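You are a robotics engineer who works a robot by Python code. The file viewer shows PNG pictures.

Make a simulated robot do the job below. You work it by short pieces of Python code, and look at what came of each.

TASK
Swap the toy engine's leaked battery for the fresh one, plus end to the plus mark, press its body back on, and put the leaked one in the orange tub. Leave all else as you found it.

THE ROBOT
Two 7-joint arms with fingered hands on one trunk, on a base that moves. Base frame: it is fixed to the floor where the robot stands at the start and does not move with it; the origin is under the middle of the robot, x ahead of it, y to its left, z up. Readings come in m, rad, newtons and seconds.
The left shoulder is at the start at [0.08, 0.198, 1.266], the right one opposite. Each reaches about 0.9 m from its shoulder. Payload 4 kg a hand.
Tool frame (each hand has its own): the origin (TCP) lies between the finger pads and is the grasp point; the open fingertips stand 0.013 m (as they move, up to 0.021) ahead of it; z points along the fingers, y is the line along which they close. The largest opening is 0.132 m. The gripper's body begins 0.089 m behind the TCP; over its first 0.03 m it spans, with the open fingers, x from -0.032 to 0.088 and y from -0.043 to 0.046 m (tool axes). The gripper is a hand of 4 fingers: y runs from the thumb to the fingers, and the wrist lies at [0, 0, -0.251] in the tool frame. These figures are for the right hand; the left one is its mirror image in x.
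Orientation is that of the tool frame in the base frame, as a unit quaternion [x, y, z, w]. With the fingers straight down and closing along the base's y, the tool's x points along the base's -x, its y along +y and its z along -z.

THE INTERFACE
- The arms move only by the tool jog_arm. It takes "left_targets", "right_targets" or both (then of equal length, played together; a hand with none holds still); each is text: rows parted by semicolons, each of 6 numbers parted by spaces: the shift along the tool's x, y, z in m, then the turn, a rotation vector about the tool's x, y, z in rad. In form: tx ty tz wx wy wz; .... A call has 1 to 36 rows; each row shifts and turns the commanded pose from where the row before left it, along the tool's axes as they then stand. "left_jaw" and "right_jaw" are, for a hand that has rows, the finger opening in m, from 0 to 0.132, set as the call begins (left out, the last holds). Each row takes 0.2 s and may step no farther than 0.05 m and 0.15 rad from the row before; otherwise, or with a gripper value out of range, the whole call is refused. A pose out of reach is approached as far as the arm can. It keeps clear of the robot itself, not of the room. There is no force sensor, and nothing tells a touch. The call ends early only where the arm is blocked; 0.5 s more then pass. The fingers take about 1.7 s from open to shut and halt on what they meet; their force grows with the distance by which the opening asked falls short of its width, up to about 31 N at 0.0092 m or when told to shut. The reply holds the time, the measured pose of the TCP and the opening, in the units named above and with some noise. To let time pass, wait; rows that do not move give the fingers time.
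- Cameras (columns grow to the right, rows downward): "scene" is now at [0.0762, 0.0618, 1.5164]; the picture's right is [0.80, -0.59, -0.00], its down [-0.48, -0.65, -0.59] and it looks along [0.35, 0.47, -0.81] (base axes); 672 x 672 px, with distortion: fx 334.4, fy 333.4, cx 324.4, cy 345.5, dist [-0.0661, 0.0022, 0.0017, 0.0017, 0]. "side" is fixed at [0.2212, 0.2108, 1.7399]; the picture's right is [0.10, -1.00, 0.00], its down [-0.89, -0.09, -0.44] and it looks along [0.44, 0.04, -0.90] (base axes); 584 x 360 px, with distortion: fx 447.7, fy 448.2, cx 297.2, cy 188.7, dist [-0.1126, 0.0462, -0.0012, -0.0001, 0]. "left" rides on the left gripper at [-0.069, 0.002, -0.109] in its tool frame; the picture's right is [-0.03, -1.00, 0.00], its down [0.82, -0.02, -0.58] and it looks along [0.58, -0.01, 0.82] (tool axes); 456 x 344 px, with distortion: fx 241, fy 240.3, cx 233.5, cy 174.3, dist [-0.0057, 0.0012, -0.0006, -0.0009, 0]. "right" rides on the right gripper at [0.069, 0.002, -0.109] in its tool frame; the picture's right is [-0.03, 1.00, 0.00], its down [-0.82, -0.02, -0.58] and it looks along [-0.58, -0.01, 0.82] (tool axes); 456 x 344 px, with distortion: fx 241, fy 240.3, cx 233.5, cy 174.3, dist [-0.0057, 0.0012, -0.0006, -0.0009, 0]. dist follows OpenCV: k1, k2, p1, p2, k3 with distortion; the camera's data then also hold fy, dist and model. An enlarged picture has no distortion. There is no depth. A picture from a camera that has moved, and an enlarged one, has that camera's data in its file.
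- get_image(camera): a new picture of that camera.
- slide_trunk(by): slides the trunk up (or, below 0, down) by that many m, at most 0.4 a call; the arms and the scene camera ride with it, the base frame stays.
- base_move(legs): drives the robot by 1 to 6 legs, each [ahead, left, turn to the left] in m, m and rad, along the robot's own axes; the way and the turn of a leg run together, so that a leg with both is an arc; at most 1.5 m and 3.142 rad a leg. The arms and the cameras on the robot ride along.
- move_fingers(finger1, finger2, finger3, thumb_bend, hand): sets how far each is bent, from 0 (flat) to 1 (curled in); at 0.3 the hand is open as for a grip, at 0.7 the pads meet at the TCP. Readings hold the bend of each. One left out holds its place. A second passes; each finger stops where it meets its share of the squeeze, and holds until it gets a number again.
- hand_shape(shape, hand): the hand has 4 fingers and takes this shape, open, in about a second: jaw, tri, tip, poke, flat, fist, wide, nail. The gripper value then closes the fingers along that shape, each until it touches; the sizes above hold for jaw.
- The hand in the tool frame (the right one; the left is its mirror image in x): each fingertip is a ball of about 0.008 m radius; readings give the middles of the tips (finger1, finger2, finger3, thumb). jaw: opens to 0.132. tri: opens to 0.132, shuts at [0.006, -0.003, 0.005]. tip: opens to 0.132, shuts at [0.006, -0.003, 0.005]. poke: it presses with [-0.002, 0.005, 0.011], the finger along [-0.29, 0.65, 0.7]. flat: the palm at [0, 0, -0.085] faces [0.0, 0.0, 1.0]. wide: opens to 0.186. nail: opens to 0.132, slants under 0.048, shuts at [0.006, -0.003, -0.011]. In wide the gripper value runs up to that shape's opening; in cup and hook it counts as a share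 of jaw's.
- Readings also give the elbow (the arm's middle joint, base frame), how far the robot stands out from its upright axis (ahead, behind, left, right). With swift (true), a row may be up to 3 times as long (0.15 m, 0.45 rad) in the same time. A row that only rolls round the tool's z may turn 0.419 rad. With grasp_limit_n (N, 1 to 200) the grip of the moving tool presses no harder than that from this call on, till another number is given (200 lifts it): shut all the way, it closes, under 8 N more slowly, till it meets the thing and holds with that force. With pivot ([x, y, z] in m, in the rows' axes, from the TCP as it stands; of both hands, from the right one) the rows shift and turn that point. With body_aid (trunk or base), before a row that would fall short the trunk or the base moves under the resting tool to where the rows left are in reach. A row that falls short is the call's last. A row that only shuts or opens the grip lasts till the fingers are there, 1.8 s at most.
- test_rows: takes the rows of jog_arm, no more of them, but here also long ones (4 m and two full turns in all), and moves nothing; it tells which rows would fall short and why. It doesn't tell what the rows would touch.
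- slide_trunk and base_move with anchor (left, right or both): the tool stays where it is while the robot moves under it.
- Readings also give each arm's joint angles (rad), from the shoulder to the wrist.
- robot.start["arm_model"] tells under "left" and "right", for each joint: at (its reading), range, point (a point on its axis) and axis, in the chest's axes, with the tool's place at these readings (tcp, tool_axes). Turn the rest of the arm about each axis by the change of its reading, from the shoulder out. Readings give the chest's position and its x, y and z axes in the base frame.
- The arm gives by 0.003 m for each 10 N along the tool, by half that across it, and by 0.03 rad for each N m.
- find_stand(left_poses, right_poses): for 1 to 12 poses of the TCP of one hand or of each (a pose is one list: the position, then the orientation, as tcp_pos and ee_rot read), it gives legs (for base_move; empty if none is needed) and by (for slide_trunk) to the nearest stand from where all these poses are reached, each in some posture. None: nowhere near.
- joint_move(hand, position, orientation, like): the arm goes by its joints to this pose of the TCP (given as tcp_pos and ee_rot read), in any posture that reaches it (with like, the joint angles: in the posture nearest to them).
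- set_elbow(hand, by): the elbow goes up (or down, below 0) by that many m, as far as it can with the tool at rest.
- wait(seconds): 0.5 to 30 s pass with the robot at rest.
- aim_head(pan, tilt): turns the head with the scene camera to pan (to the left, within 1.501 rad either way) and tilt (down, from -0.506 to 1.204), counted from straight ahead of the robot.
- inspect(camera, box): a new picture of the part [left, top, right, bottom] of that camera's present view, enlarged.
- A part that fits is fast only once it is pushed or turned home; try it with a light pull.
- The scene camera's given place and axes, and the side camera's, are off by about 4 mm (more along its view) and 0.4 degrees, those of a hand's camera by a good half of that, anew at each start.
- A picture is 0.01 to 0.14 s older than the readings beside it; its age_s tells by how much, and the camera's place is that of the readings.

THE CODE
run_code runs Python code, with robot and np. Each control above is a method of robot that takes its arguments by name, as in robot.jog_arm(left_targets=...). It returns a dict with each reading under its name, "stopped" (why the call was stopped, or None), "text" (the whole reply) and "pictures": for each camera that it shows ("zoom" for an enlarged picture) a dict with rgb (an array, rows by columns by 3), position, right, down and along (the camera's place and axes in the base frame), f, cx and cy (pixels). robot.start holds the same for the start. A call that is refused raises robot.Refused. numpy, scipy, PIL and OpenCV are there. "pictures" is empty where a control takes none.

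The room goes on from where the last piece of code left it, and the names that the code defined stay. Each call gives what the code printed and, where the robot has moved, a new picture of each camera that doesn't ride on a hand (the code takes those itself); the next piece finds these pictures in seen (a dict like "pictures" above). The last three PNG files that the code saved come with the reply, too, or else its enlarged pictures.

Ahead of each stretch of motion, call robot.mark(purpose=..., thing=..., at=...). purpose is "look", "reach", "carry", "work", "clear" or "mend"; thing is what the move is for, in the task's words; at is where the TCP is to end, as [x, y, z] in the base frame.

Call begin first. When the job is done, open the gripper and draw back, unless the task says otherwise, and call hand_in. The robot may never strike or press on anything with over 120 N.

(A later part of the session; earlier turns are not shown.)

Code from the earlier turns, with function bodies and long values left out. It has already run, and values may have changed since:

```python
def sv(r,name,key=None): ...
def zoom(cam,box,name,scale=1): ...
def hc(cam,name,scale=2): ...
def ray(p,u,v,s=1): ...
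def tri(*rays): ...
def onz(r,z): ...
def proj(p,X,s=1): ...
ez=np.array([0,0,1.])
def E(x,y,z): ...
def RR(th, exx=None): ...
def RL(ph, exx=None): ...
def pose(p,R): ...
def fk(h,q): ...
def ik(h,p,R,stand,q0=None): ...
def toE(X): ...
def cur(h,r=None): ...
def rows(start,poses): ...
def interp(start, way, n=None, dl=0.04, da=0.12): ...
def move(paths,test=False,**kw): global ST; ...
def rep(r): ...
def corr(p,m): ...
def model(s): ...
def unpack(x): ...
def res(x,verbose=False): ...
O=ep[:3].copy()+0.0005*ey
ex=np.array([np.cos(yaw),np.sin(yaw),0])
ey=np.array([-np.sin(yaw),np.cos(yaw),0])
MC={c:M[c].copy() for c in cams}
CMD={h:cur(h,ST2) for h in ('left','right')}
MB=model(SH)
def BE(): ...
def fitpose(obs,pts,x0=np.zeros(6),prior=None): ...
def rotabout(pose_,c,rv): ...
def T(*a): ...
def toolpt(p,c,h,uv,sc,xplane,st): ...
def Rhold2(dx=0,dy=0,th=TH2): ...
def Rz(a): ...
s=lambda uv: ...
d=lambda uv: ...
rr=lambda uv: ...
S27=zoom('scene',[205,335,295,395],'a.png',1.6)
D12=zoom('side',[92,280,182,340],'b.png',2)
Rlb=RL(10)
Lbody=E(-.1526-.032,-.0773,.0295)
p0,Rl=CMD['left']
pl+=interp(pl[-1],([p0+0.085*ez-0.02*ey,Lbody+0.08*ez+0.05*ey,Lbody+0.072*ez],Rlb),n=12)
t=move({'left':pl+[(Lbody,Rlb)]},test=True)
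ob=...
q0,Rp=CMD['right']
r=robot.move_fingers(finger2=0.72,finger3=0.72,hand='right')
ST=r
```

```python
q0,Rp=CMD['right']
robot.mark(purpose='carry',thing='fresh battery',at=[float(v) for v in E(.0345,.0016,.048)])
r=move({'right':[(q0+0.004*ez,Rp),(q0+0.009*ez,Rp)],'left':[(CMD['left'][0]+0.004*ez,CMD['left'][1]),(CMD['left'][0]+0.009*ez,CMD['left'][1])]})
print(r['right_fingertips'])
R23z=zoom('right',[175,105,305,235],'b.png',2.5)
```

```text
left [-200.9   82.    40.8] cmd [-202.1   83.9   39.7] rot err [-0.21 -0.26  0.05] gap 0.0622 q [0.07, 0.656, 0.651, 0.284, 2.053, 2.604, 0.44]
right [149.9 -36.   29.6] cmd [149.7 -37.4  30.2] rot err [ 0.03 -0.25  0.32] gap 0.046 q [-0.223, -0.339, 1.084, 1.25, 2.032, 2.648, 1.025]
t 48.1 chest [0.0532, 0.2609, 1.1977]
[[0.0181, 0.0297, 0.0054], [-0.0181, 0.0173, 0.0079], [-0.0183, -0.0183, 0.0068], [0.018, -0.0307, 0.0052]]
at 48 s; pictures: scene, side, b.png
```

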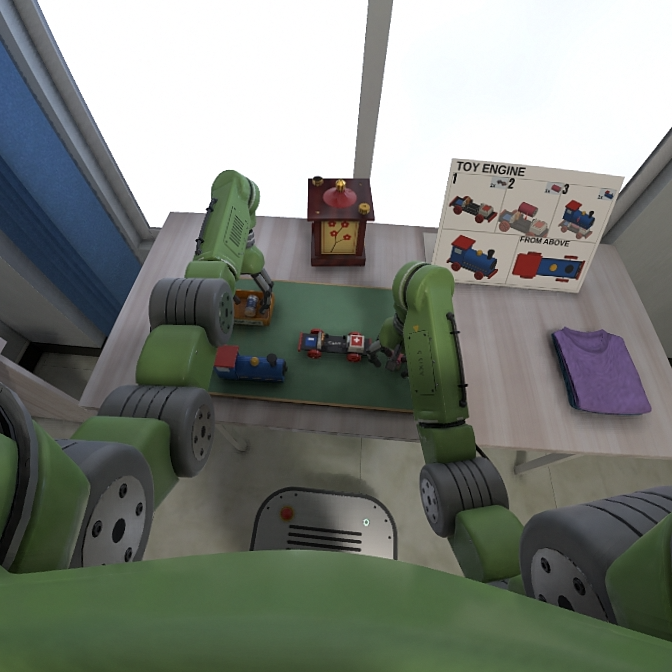

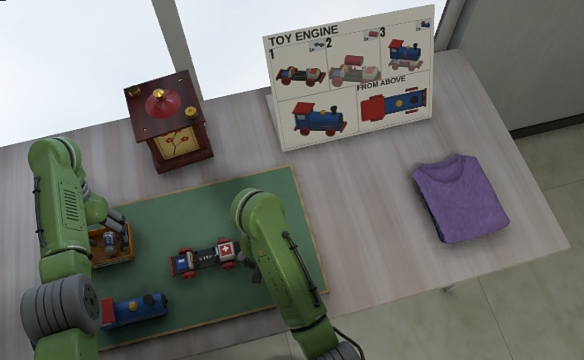

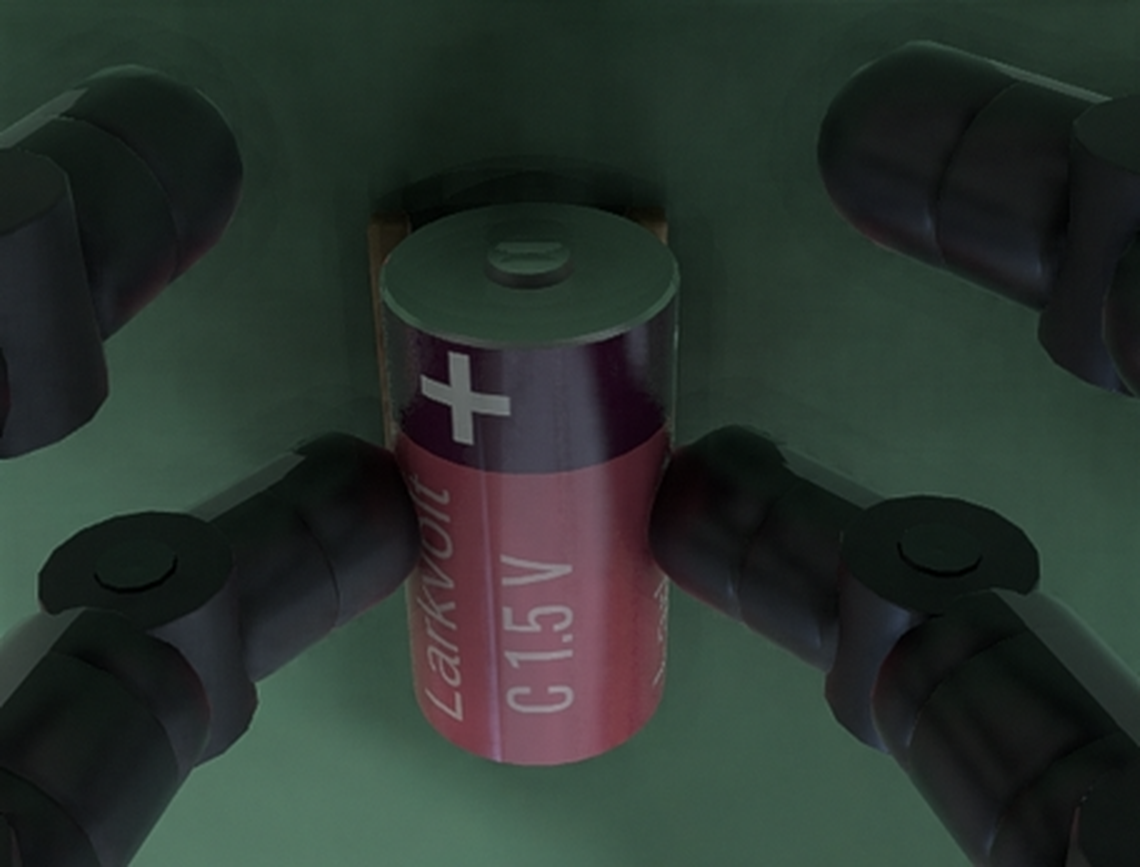

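```python
prev=ST
r=robot.slide_trunk(by=0.06);ST=r
dz=r['chest position'][2]-prev['chest position'][2];print(dz,[cur(h,r)[0]-cur(h,prev)[0] for h in ('left','right')])
dzh=np.mean([cur(h,r)[0][2]-cur(h,prev)[0][2] for h in ('left','right')])
for h in CMD: CMD[h]=(CMD[h][0]+dzh*ez,CMD[h][1])
rep(r);print(r['right_fingertips'])
R24z=zoom('right',[175,105,305,235],'b.png',2.5)
```

```text
0.05840000000000001 [array([-0.0006, -0.0003,  0.0589]), array([-0.0005,  0.0001,  0.0601])]
left [-200.8   81.3   99.7] cmd [-202.1   83.9   99.2] rot err [-0.21 -0.24  0.16] gap 0.0622 q [0.072, 0.651, 0.661, 0.276, 2.054, 2.602, 0.442]
right [149.7 -36.5  89.7] cmd [149.7 -37.4  89.7] rot err [ 0.03 -0.25  0.2 ] gap 0.046 q [-0.223, -0.356, 1.121, 1.222, 2.053, 2.623, 1.045]
t 49.4 chest [0.0542, 0.2613, 1.2561]
[[0.0181, 0.0297, 0.0054], [-0.0181, 0.0173, 0.0079], [-0.0183, -0.0183, 0.0068], [0.018, -0.0307, 0.0052]]
at 49 s; pictures: scene, side, b.png
```

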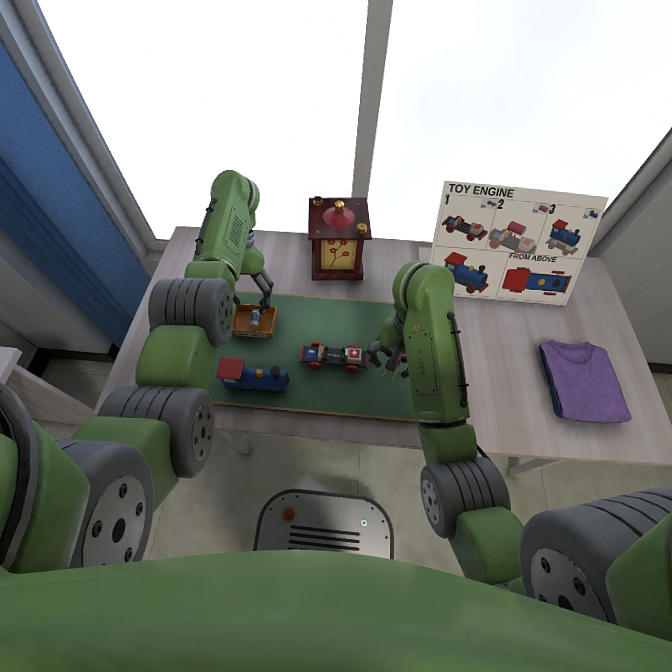

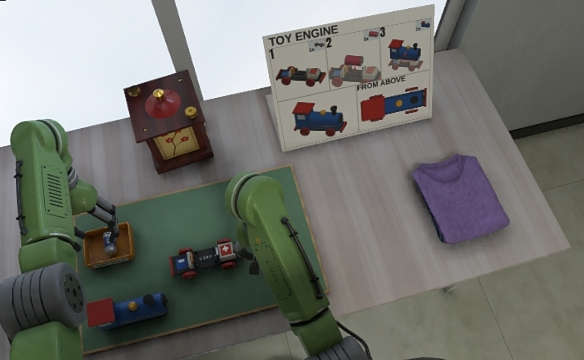

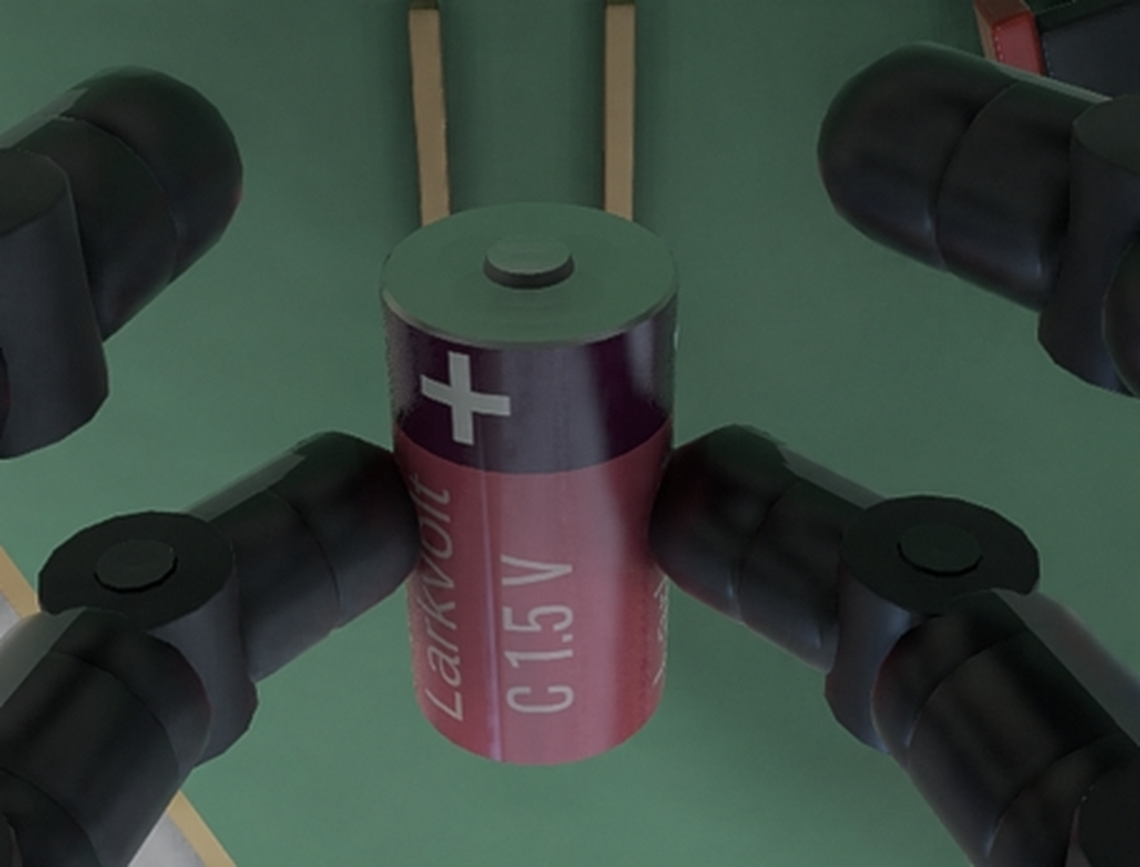

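```python
exc=Rz(-0.5)@ex
Ri=RR(0,exc);BT=np.array([-0.0185,-0.0005,0.0115])
HOLD=E(.0167,.0016,.0345)
Rins=HOLD-Ri@BT
pr=interp(CMD['right'],([CMD['right'][0]+0.012*ez-0.02*ex,Rins+0.06*ez+0.01*ex,Rins+0.031*ez],Ri),n=14)
Rlb=RL(10,Rz(0.15)@ex)
Lbody=E(-.1525-.032,-.076,.0285)
p0,Rl=CMD['left']
pl=interp(CMD['left'],([p0+0.015*ez-0.04*ey,Lbody+0.085*ez+0.04*ey,Lbody+0.072*ez],Rlb),n=14)
t=move({'left':pl,'right':pr},test=True);print(t['text'])
if 'every row' in t['text']:
    robot.mark(purpose='carry',thing='fresh battery',at=[float(v) for v in Rins])
    r=move({'left':pl,'right':pr});print(r['right_fingertips'])
    R25z=zoom('right',[165,60,315,240],'a.png',2.5);S28=zoom('scene',[295,325,380,385],'b.png',1.8);D13=zoom('side',[163,232,243,286],'c.png',2)
```

```text
every row is in reach
left fingertips at the last pose, as now bent (base frame): [[0.4, 0.6, 0.851], [0.38, 0.63, 0.844], [0.322, 0.608, 0.844], [0.327, 0.571, 0.852]]
right fingertips at the last pose, as now bent (base frame): [[0.487, 0.4, 0.822], [0.487, 0.438, 0.82], [0.52, 0.45, 0.82], [0.544, 0.421, 0.822]]
left [-183.2  -77.   102.1] cmd [-184.5  -76.   100.5] rot err [-0.3  -0.09  0.06] gap 0.0622 q [0.192, -0.506, 1.098, 1.447, 2.028, 2.876, 1.745]
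right [35.4  2.8 76.3] cmd [35.2  0.9 77. ] rot err [-0.09 -0.48 -0.02] gap 0.046 q [-0.454, -0.093, 1.133, 0.771, 2.3, 2.286, -0.384]
t 52.8 chest [0.0529, 0.2606, 1.262]
[[0.0181, 0.0297, 0.0054], [-0.0181, 0.0173, 0.0079], [-0.0183, -0.0183, 0.0068], [0.018, -0.0307, 0.0052]]
at 53 s; pictures: scene, side, a.png, b.png, c.png
```

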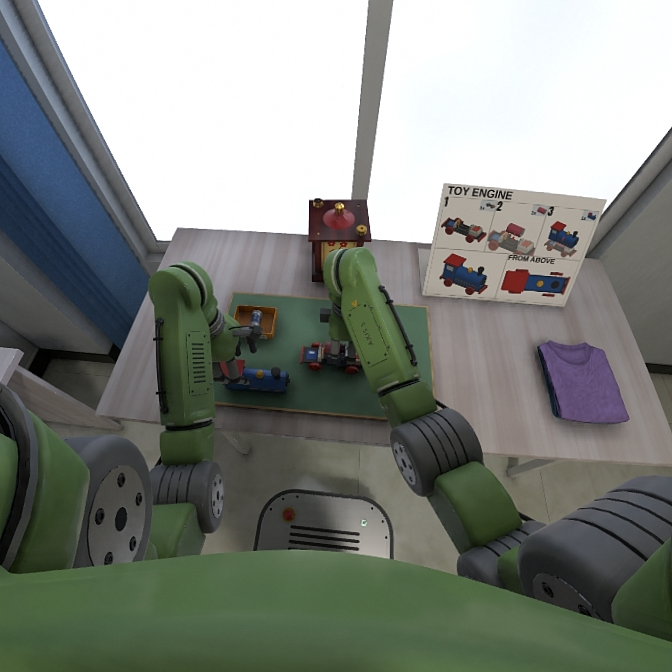

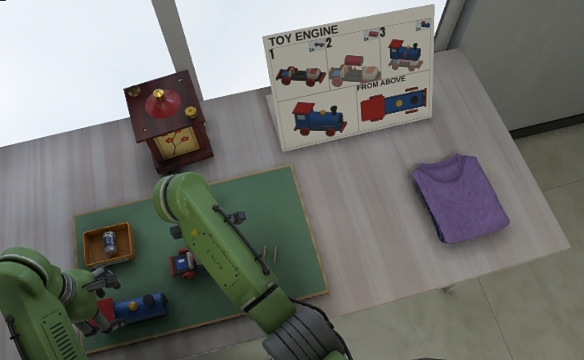

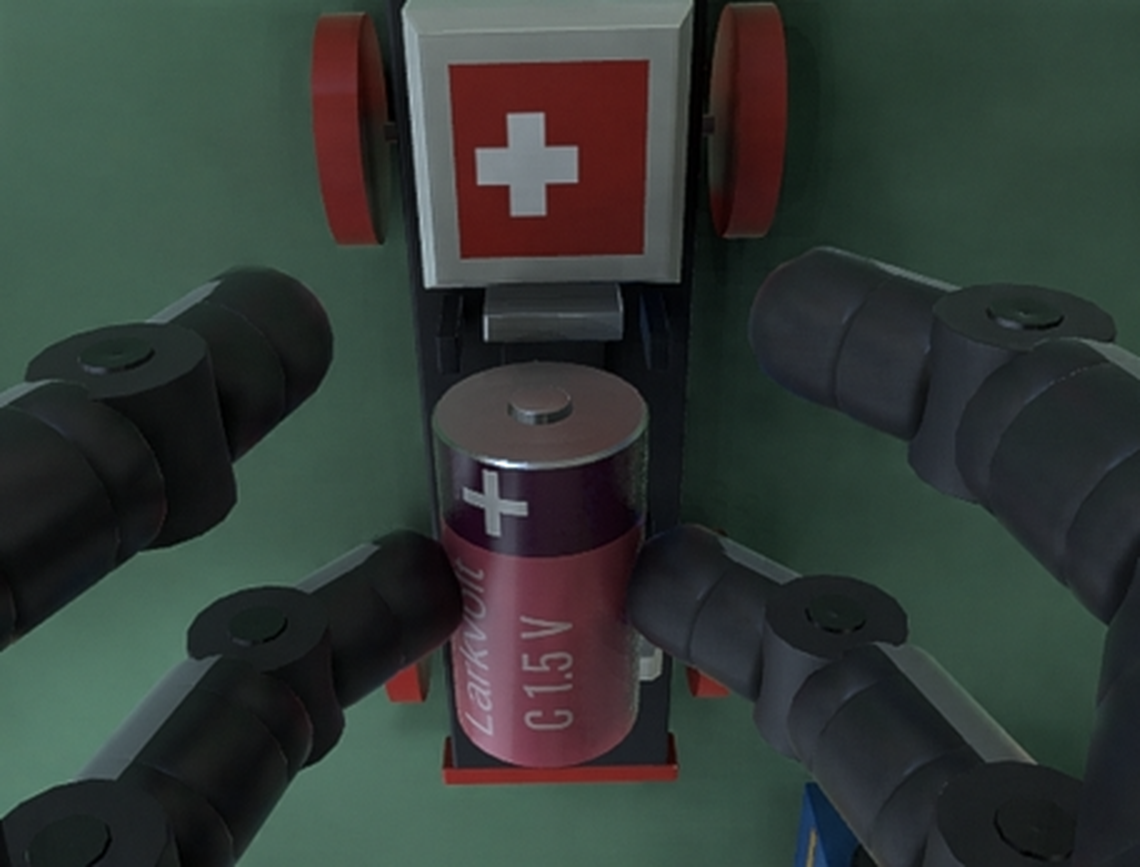

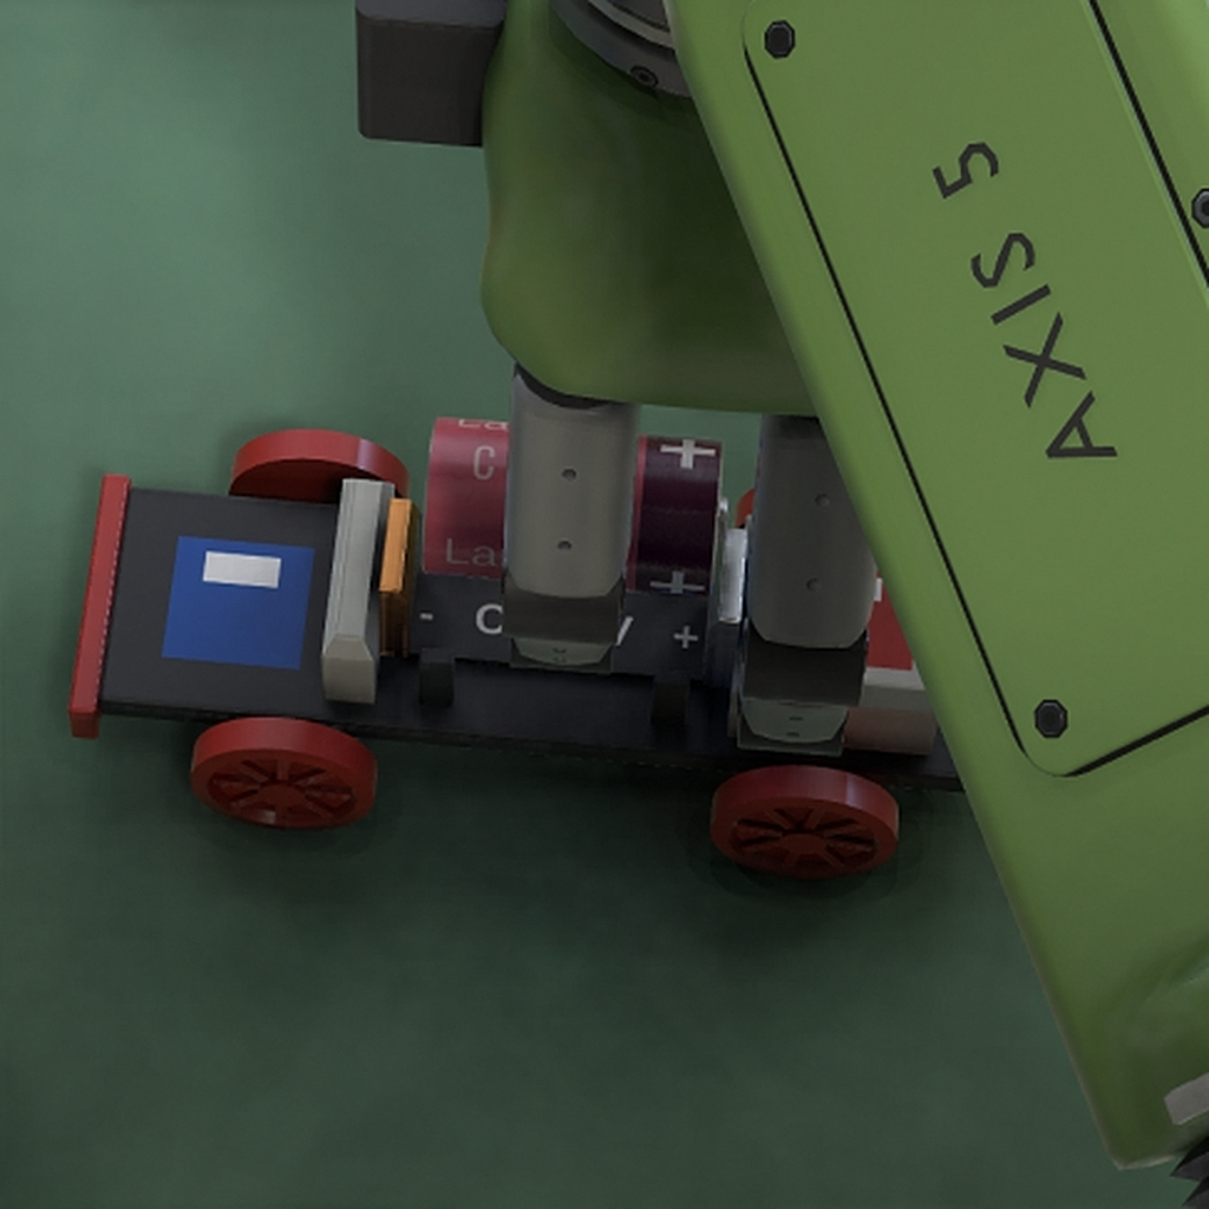

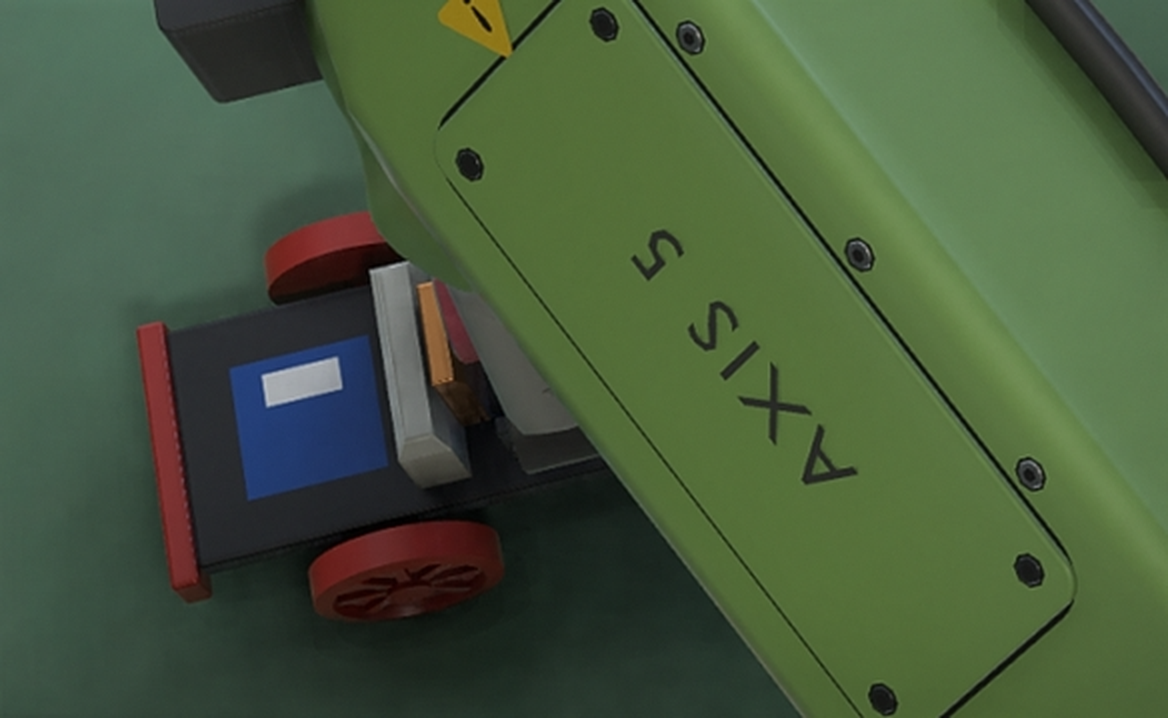

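```python
def ony(p,c,uv,sc,y):
    o,dv=ray(corr(p,MC[c]),*uv,sc);t=(y/1000-(o-O)@ey)/(dv@ey);return toE(o+t*dv)
def onzE(p,c,uv,sc,z): return toE(onz(ray(corr(p,MC[c]),*uv,sc),O[2]+z/1000))
for k,uv in {'bat rear':(429.5,495),'bat front':(717.5,517),'nub':(727,518),'copper top front':(408,545),'copper bot front':(413,618),'plate top rear':(721,575),'plate bot rear':(712,650)}.items(): print(k,ony(S28,'scene',uv,1.8,2.0))
print('right cam: battery', [onzE(R25z,'right',uv,2.5,63.5) for uv in [(433,416),(649,412),(457,722),(638,720)]])
print('red',[onzE(R25z,'right',uv,2.5,41) for uv in [(448,65),(649,60),(460,258),(644,254)]])
print('plate',[onzE(R25z,'right',uv,2.5,45.5) for uv in [(484,339),(623,336)]],'rear buffer',[onzE(R25z,'right',uv,2.5,21) for uv in [(443,783),(678,779)]])
print('posts',[onzE(R25z,'right',uv,2.5,34) for uv in [(449,360),(659,355)]])
```

```text
bat rear [-6.7  2.  63.9]
bat front [41.5  2.  64.3]
nub [43.1  2.  64.2]
copper top front [-10.2   2.   46. ]
copper bot front [-9.3  2.  19.6]
plate top rear [43.2  2.  44.3]
plate bot rear [43.3  2.  16.8]
right cam: battery [array([41. , 16.2, 63.5]), array([ 40.7, -10.1,  63.5]), array([-9.7, 16.9, 63.5]), array([-10.2,  -9.7,  63.5])]
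red [array([76.5, 13. , 41. ]), array([ 76.3, -11.1,  41. ]), array([52.4, 13.3, 41. ]), array([ 52.2, -11. ,  41. ])]
plate [array([42.8, 10.5, 45.5]), array([42.6, -8.1, 45.5])] rear buffer [array([-66.6,  26.4,  21. ]), array([-67.1, -21.9,  21. ])]
posts [array([34.4, 16.6, 34. ]), array([ 34.2, -14.1,  34. ])]
at 53 s; pictures: none, as the robot has not moved
```

```python
q0,Ri=CMD['right']
r=move({'right':[(q0-0.0016*ex-0.0019*ey-0.0035*ez,Ri)]})
R26z=zoom('right',[165,60,315,240],'a.png',2.5);S29=zoom('scene',[312,335,357,375],'b.png',1.8)
```

```text
left [-183.2  -77.1  102.1] cmd [-184.5  -76.   100.5] rot err [-0.3  -0.09  0.06] gap 0.0622 q [0.192, -0.506, 1.1, 1.445, 2.026, 2.876, 1.744]
right [34.4 -0.6 72.4] cmd [33.6 -1.  73.5] rot err [-0.09 -0.48 -0.09] gap 0.046 q [-0.459, -0.099, 1.126, 0.78, 2.307, 2.278, -0.368]
t 53.5 chest [0.0528, 0.2606, 1.262]
at 53 s; pictures: scene, side, a.png, b.png
```

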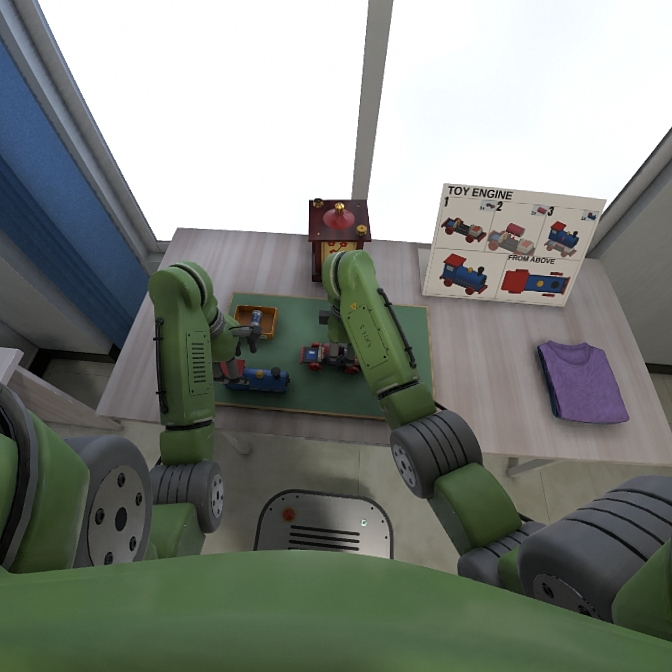

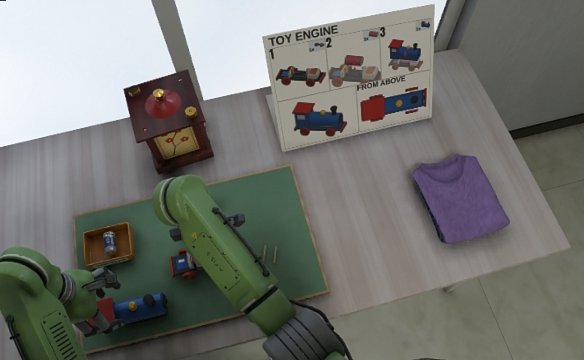

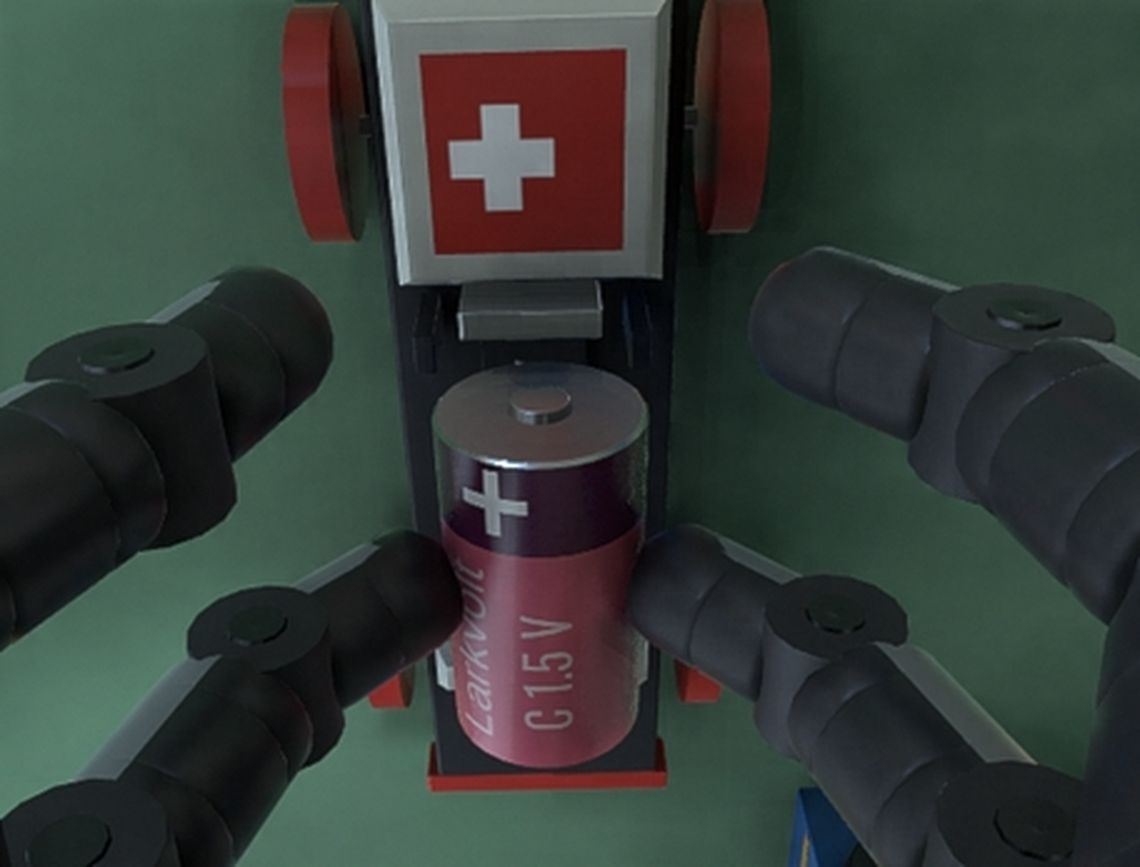

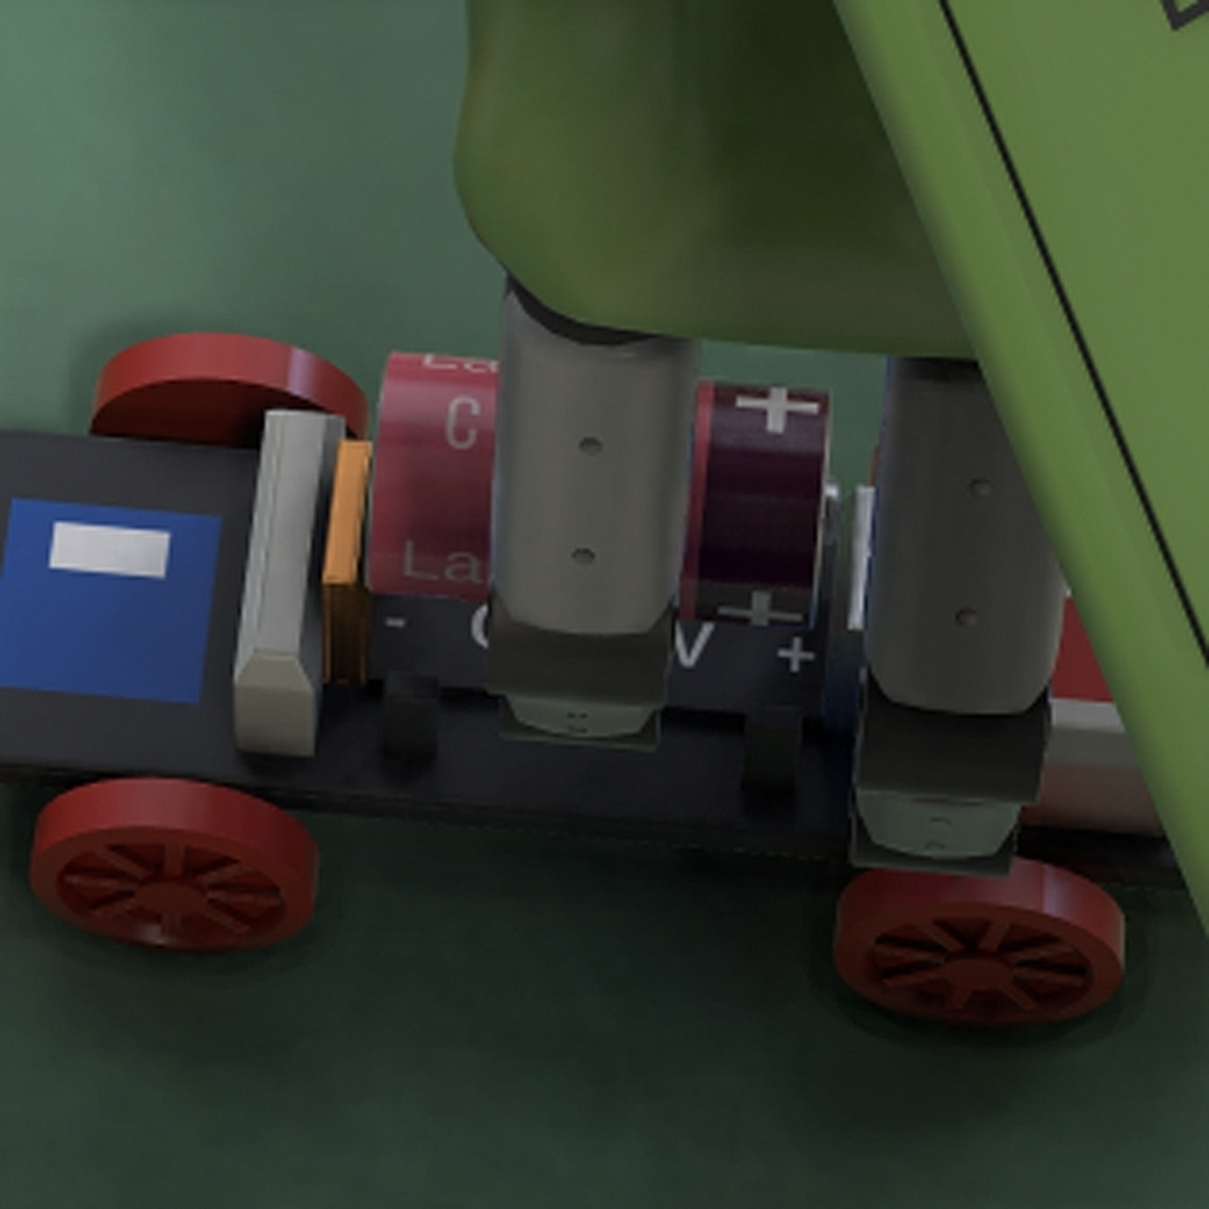

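```python
yb=[onzE(R26z,'right',uv,2.5,60) for uv in [(433,416),(649,412),(457,722),(638,720)]];print(yb)
yp=[onzE(R26z,'right',uv,2.5,45.5) for uv in [(459,338),(602,336)]];print('plate',yp,'posts',[onzE(R26z,'right',uv,2.5,34) for uv in [(425,362),(640,357)]])
dy=np.mean([v[1] for v in yp])-np.mean([v[1] for v in yb[:2]]);print('dy',dy)
for k,uv in {'bat rear':(377,472),'nub':(839,505)}.items(): print(k,ony(S29,'scene',uv,1.8,2.0-dy))
for k,uv in {'copper top front':(362,513),'plate top rear':(853,557)}.items(): print(k,ony(S29,'scene',uv,1.8,2.0))
q0,Ri=CMD['right']
q1=q0+0.0008*dy*ey
robot.mark(purpose='work',thing='fresh battery',at=[float(v) for v in q1-0.027*ez])
r=move({'right':[(q1-0.003*ez,Ri),(q1-0.007*ez,Ri),(q1-0.011*ez,Ri),(q1-0.015*ez,Ri)]});print(r['right_fingertips'])
R27z=zoom('right',[165,60,315,240],'a.png',2.5);S30=zoom('scene',[312,335,357,375],'b.png',1.8)
```

```text
[array([39. , 13.5, 60. ]), array([ 38.7, -12.6,  60. ]), array([-11.2,  14.3,  60. ]), array([-11.8, -12. ,  60. ])]
plate [array([42.5, 10.9, 45.5]), array([42.2, -7.6, 45.5])] posts [array([33.8, 17. , 34. ]), array([ 33.5, -13.5,  34. ])]
dy 1.2000000000000002
bat rear [-9.1  0.8 57.2]
nub [41.2  0.8 58.2]
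copper top front [-10.8   2.   45.5]
plate top rear [43.4  2.  44.6]
left [-183.3  -77.2  102.2] cmd [-184.5  -76.   100.5] rot err [-0.3  -0.09  0.06] gap 0.0622 q [0.192, -0.506, 1.1, 1.445, 2.026, 2.876, 1.744]
right [32.7  1.  58.5] cmd [33.6 -0.  58.5] rot err [-0.09 -0.48 -0.09] gap 0.046 q [-0.461, -0.084, 1.077, 0.787, 2.339, 2.231, -0.337]
t 54.6 chest [0.0526, 0.2605, 1.2621]
[[0.0181, 0.0297, 0.0054], [-0.0181, 0.0173, 0.0079], [-0.0183, -0.0183, 0.0068], [0.018, -0.0307, 0.0052]]
at 55 s; pictures: scene, side, a.png, b.png
```

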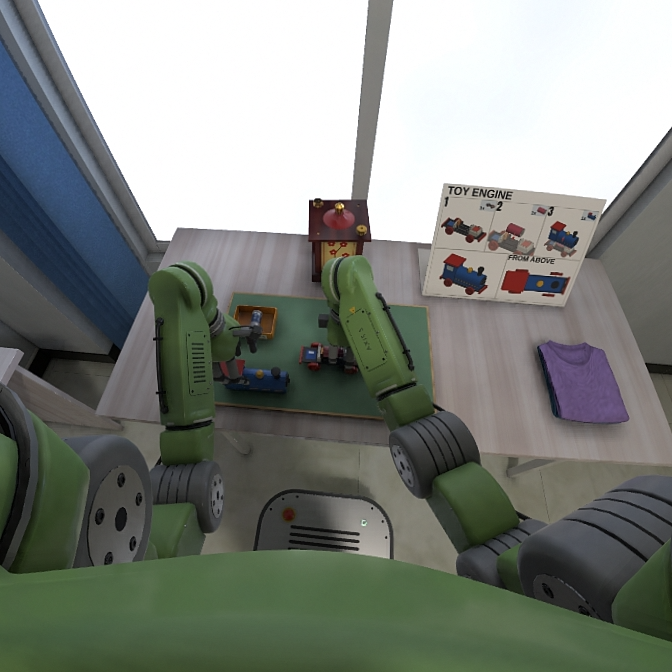

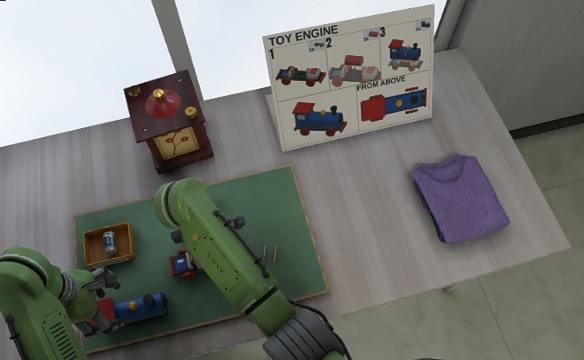

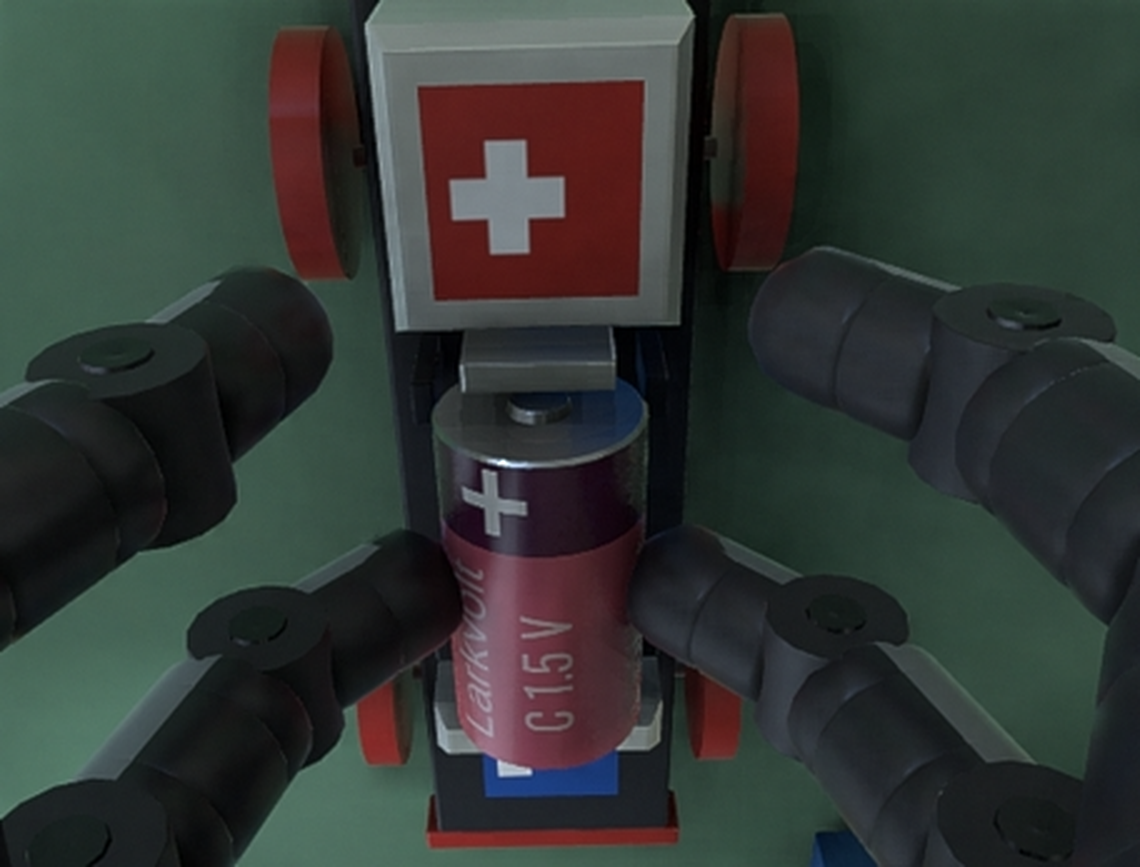

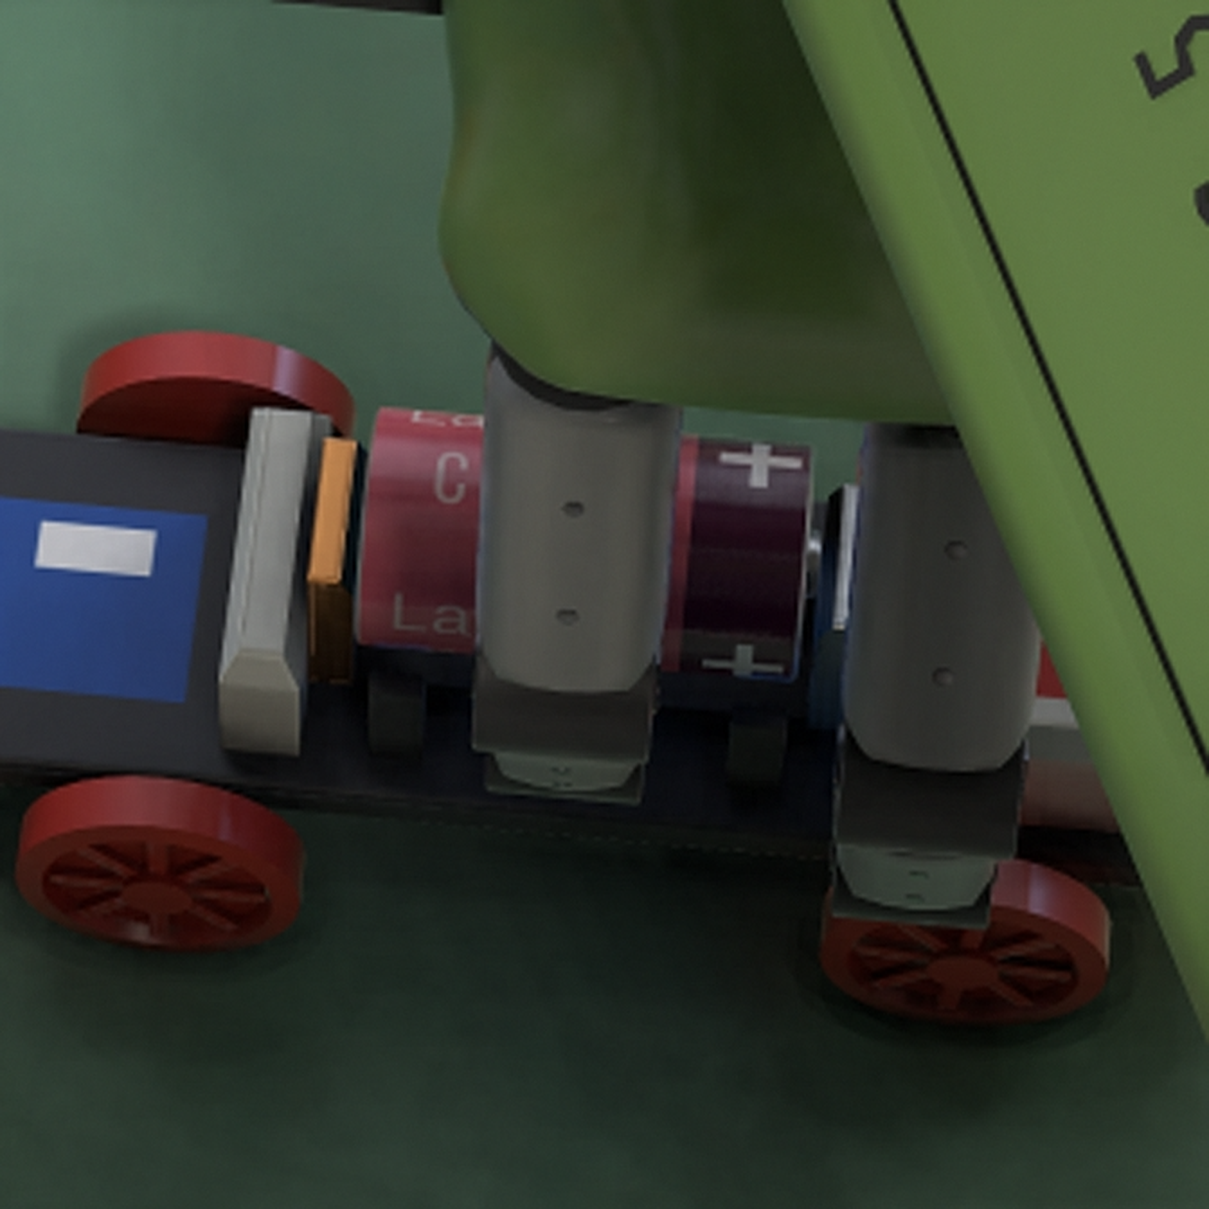

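```python
q1,Ri=CMD['right']
r=move({'right':[(q1-0.004*ez,Ri),(q1-0.008*ez,Ri),(q1-0.011*ez,Ri),(q1-0.014*ez,Ri)]});print(r['right_fingertips'])
R28z=zoom('right',[165,60,315,240],'a.png',2.5);S31=zoom('scene',[312,335,357,375],'b.png',1.8)
```

```text
left [-182.8  -78.5  104.2] cmd [-184.5  -76.   100.5] rot err [-0.14 -0.12  0.07] gap 0.0622 q [0.192, -0.504, 1.098, 1.443, 2.028, 2.876, 1.744]
right [32.4  2.6 49.1] cmd [33.6 -0.  44.5] rot err [ 0.22 -0.12 -0.09] gap 0.046 q [-0.459, -0.073, 1.038, 0.794, 2.367, 2.189, -0.314]
t 55.7 chest [0.0523, 0.2605, 1.2625]
[[0.0181, 0.0297, 0.0054], [-0.0181, 0.0173, 0.0079], [-0.0183, -0.0183, 0.0068], [0.018, -0.0307, 0.0052]]
at 56 s; pictures: scene, side, a.png, b.png
```

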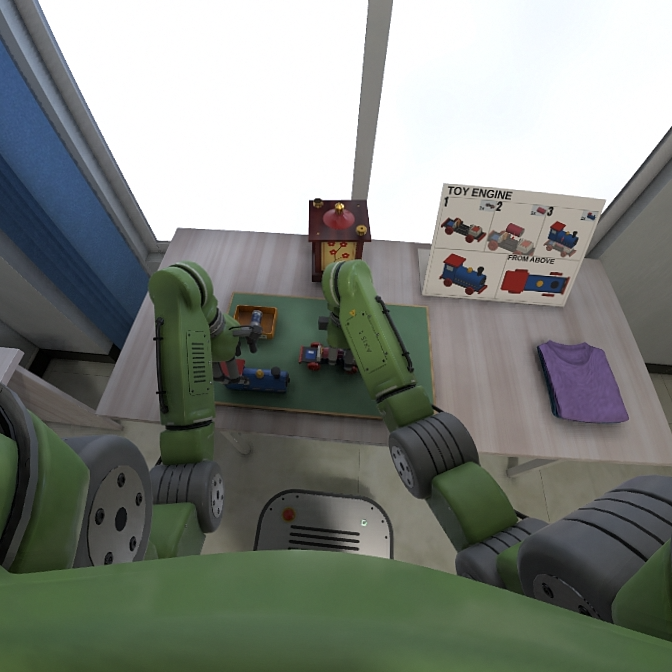

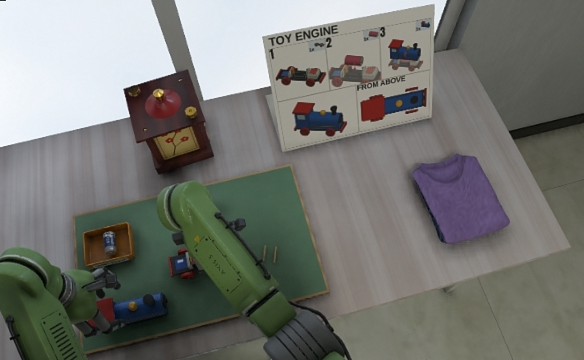

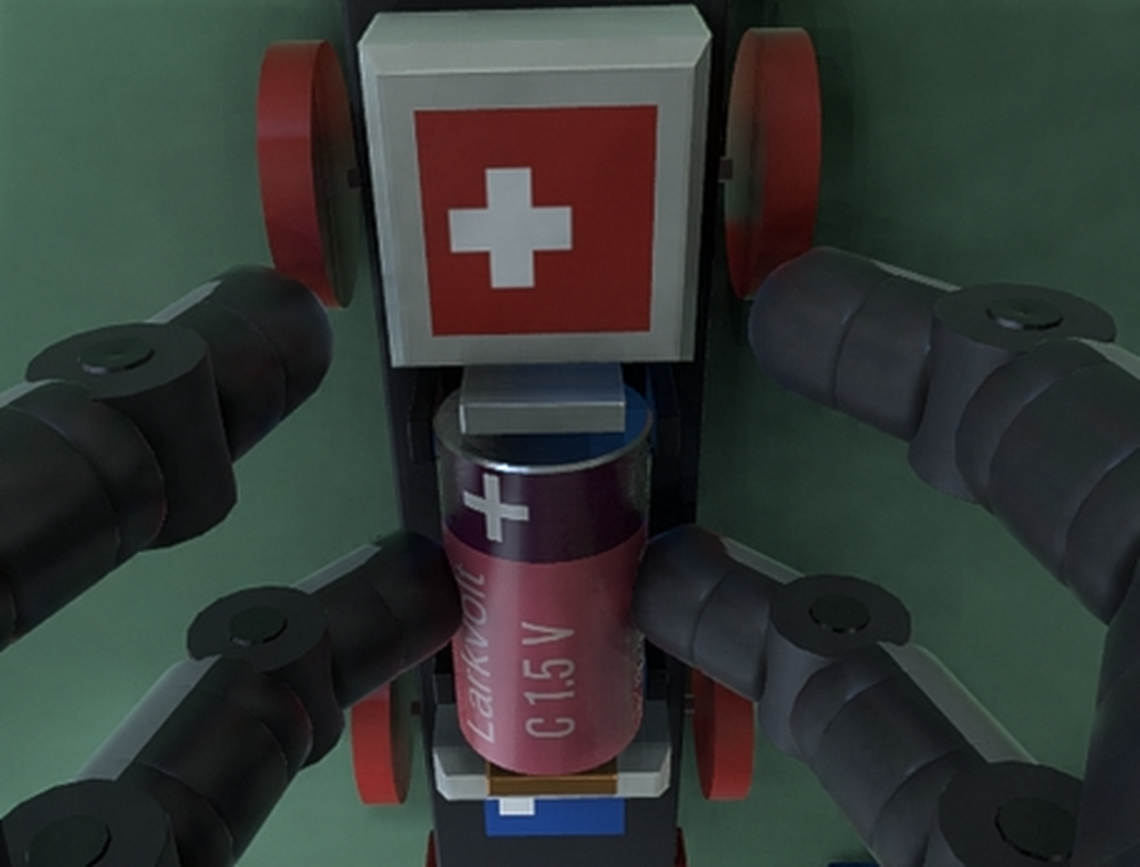

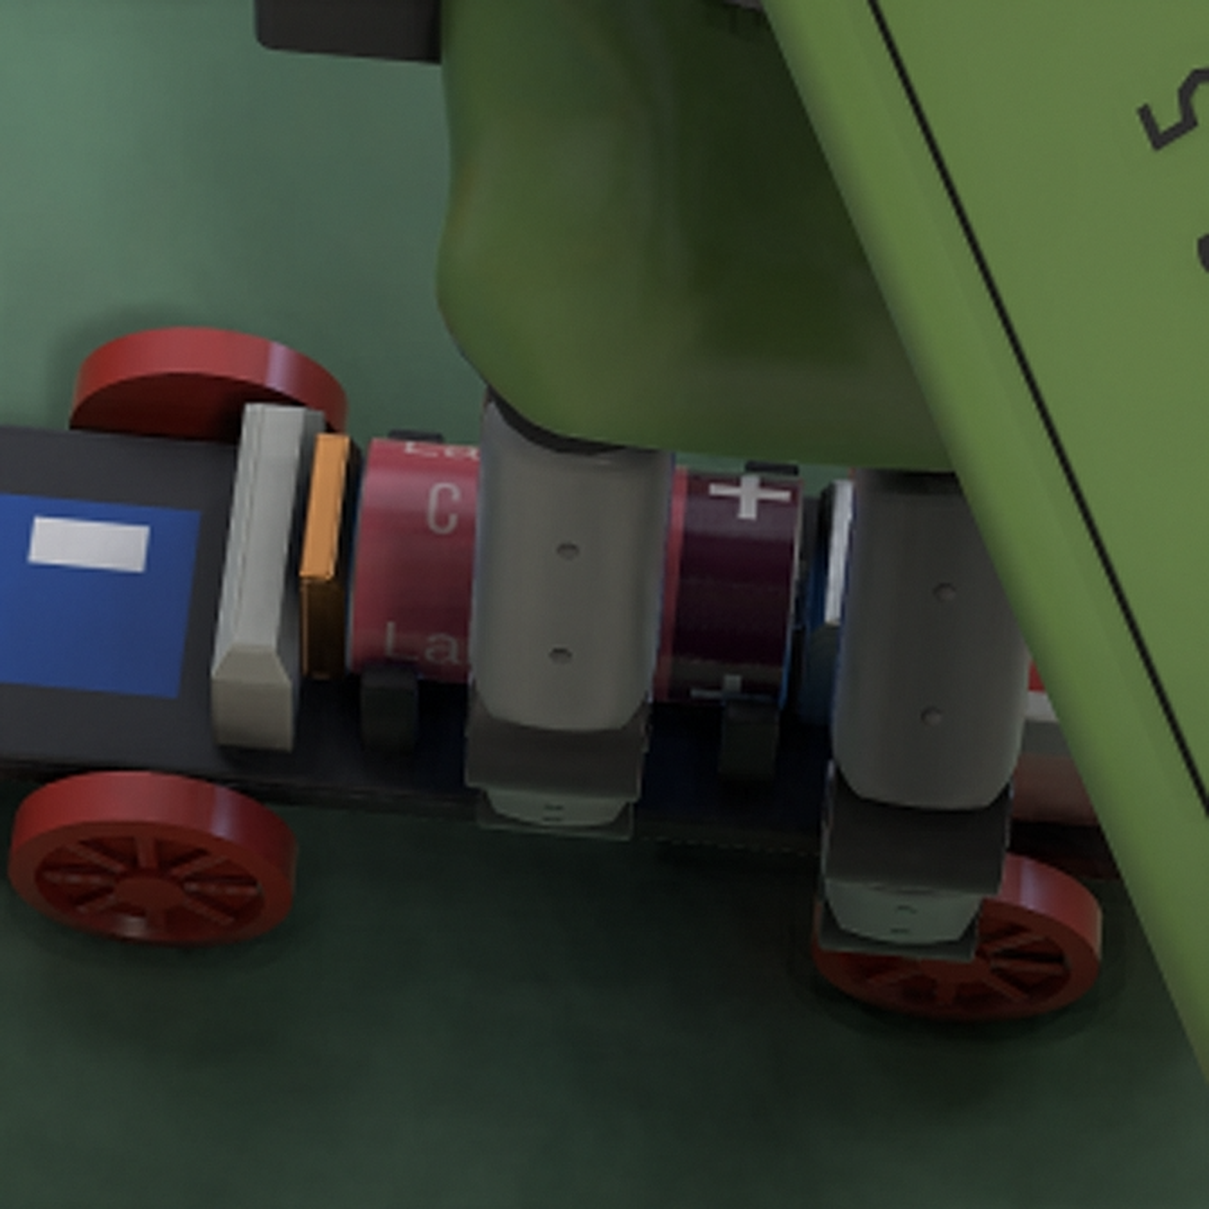

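```python
q1,Ri=CMD['right']
robot.mark(purpose='work',thing='fresh battery',at=[float(v) for v in q1+0.009*ez])
r=move({'right':[(q1+0.004*ez,Ri),(q1+0.007*ez,Ri),(q1+0.0095*ez,Ri)]});print(r['right_fingertips'])
R29z=zoom('right',[165,60,315,240],'a.png',2.5);S32=zoom('scene',[312,335,357,375],'b.png',1.8)
```

```text
left [-183.4  -77.4  102.3] cmd [-184.5  -76.   100.5] rot err [-0.3  -0.09  0.06] gap 0.0622 q [0.192, -0.508, 1.101, 1.445, 2.026, 2.876, 1.744]
right [34.5  1.  53.8] cmd [33.6 -0.  54. ] rot err [-0.03 -0.57 -0.09] gap 0.046 q [-0.461, -0.082, 1.058, 0.792, 2.347, 2.213, -0.328]
t 56.7 chest [0.0523, 0.2605, 1.2635]
[[0.0181, 0.0297, 0.0054], [-0.0181, 0.0173, 0.0079], [-0.0183, -0.0183, 0.0068], [0.018, -0.0307, 0.0052]]
at 57 s; pictures: scene, side, a.png, b.png
```

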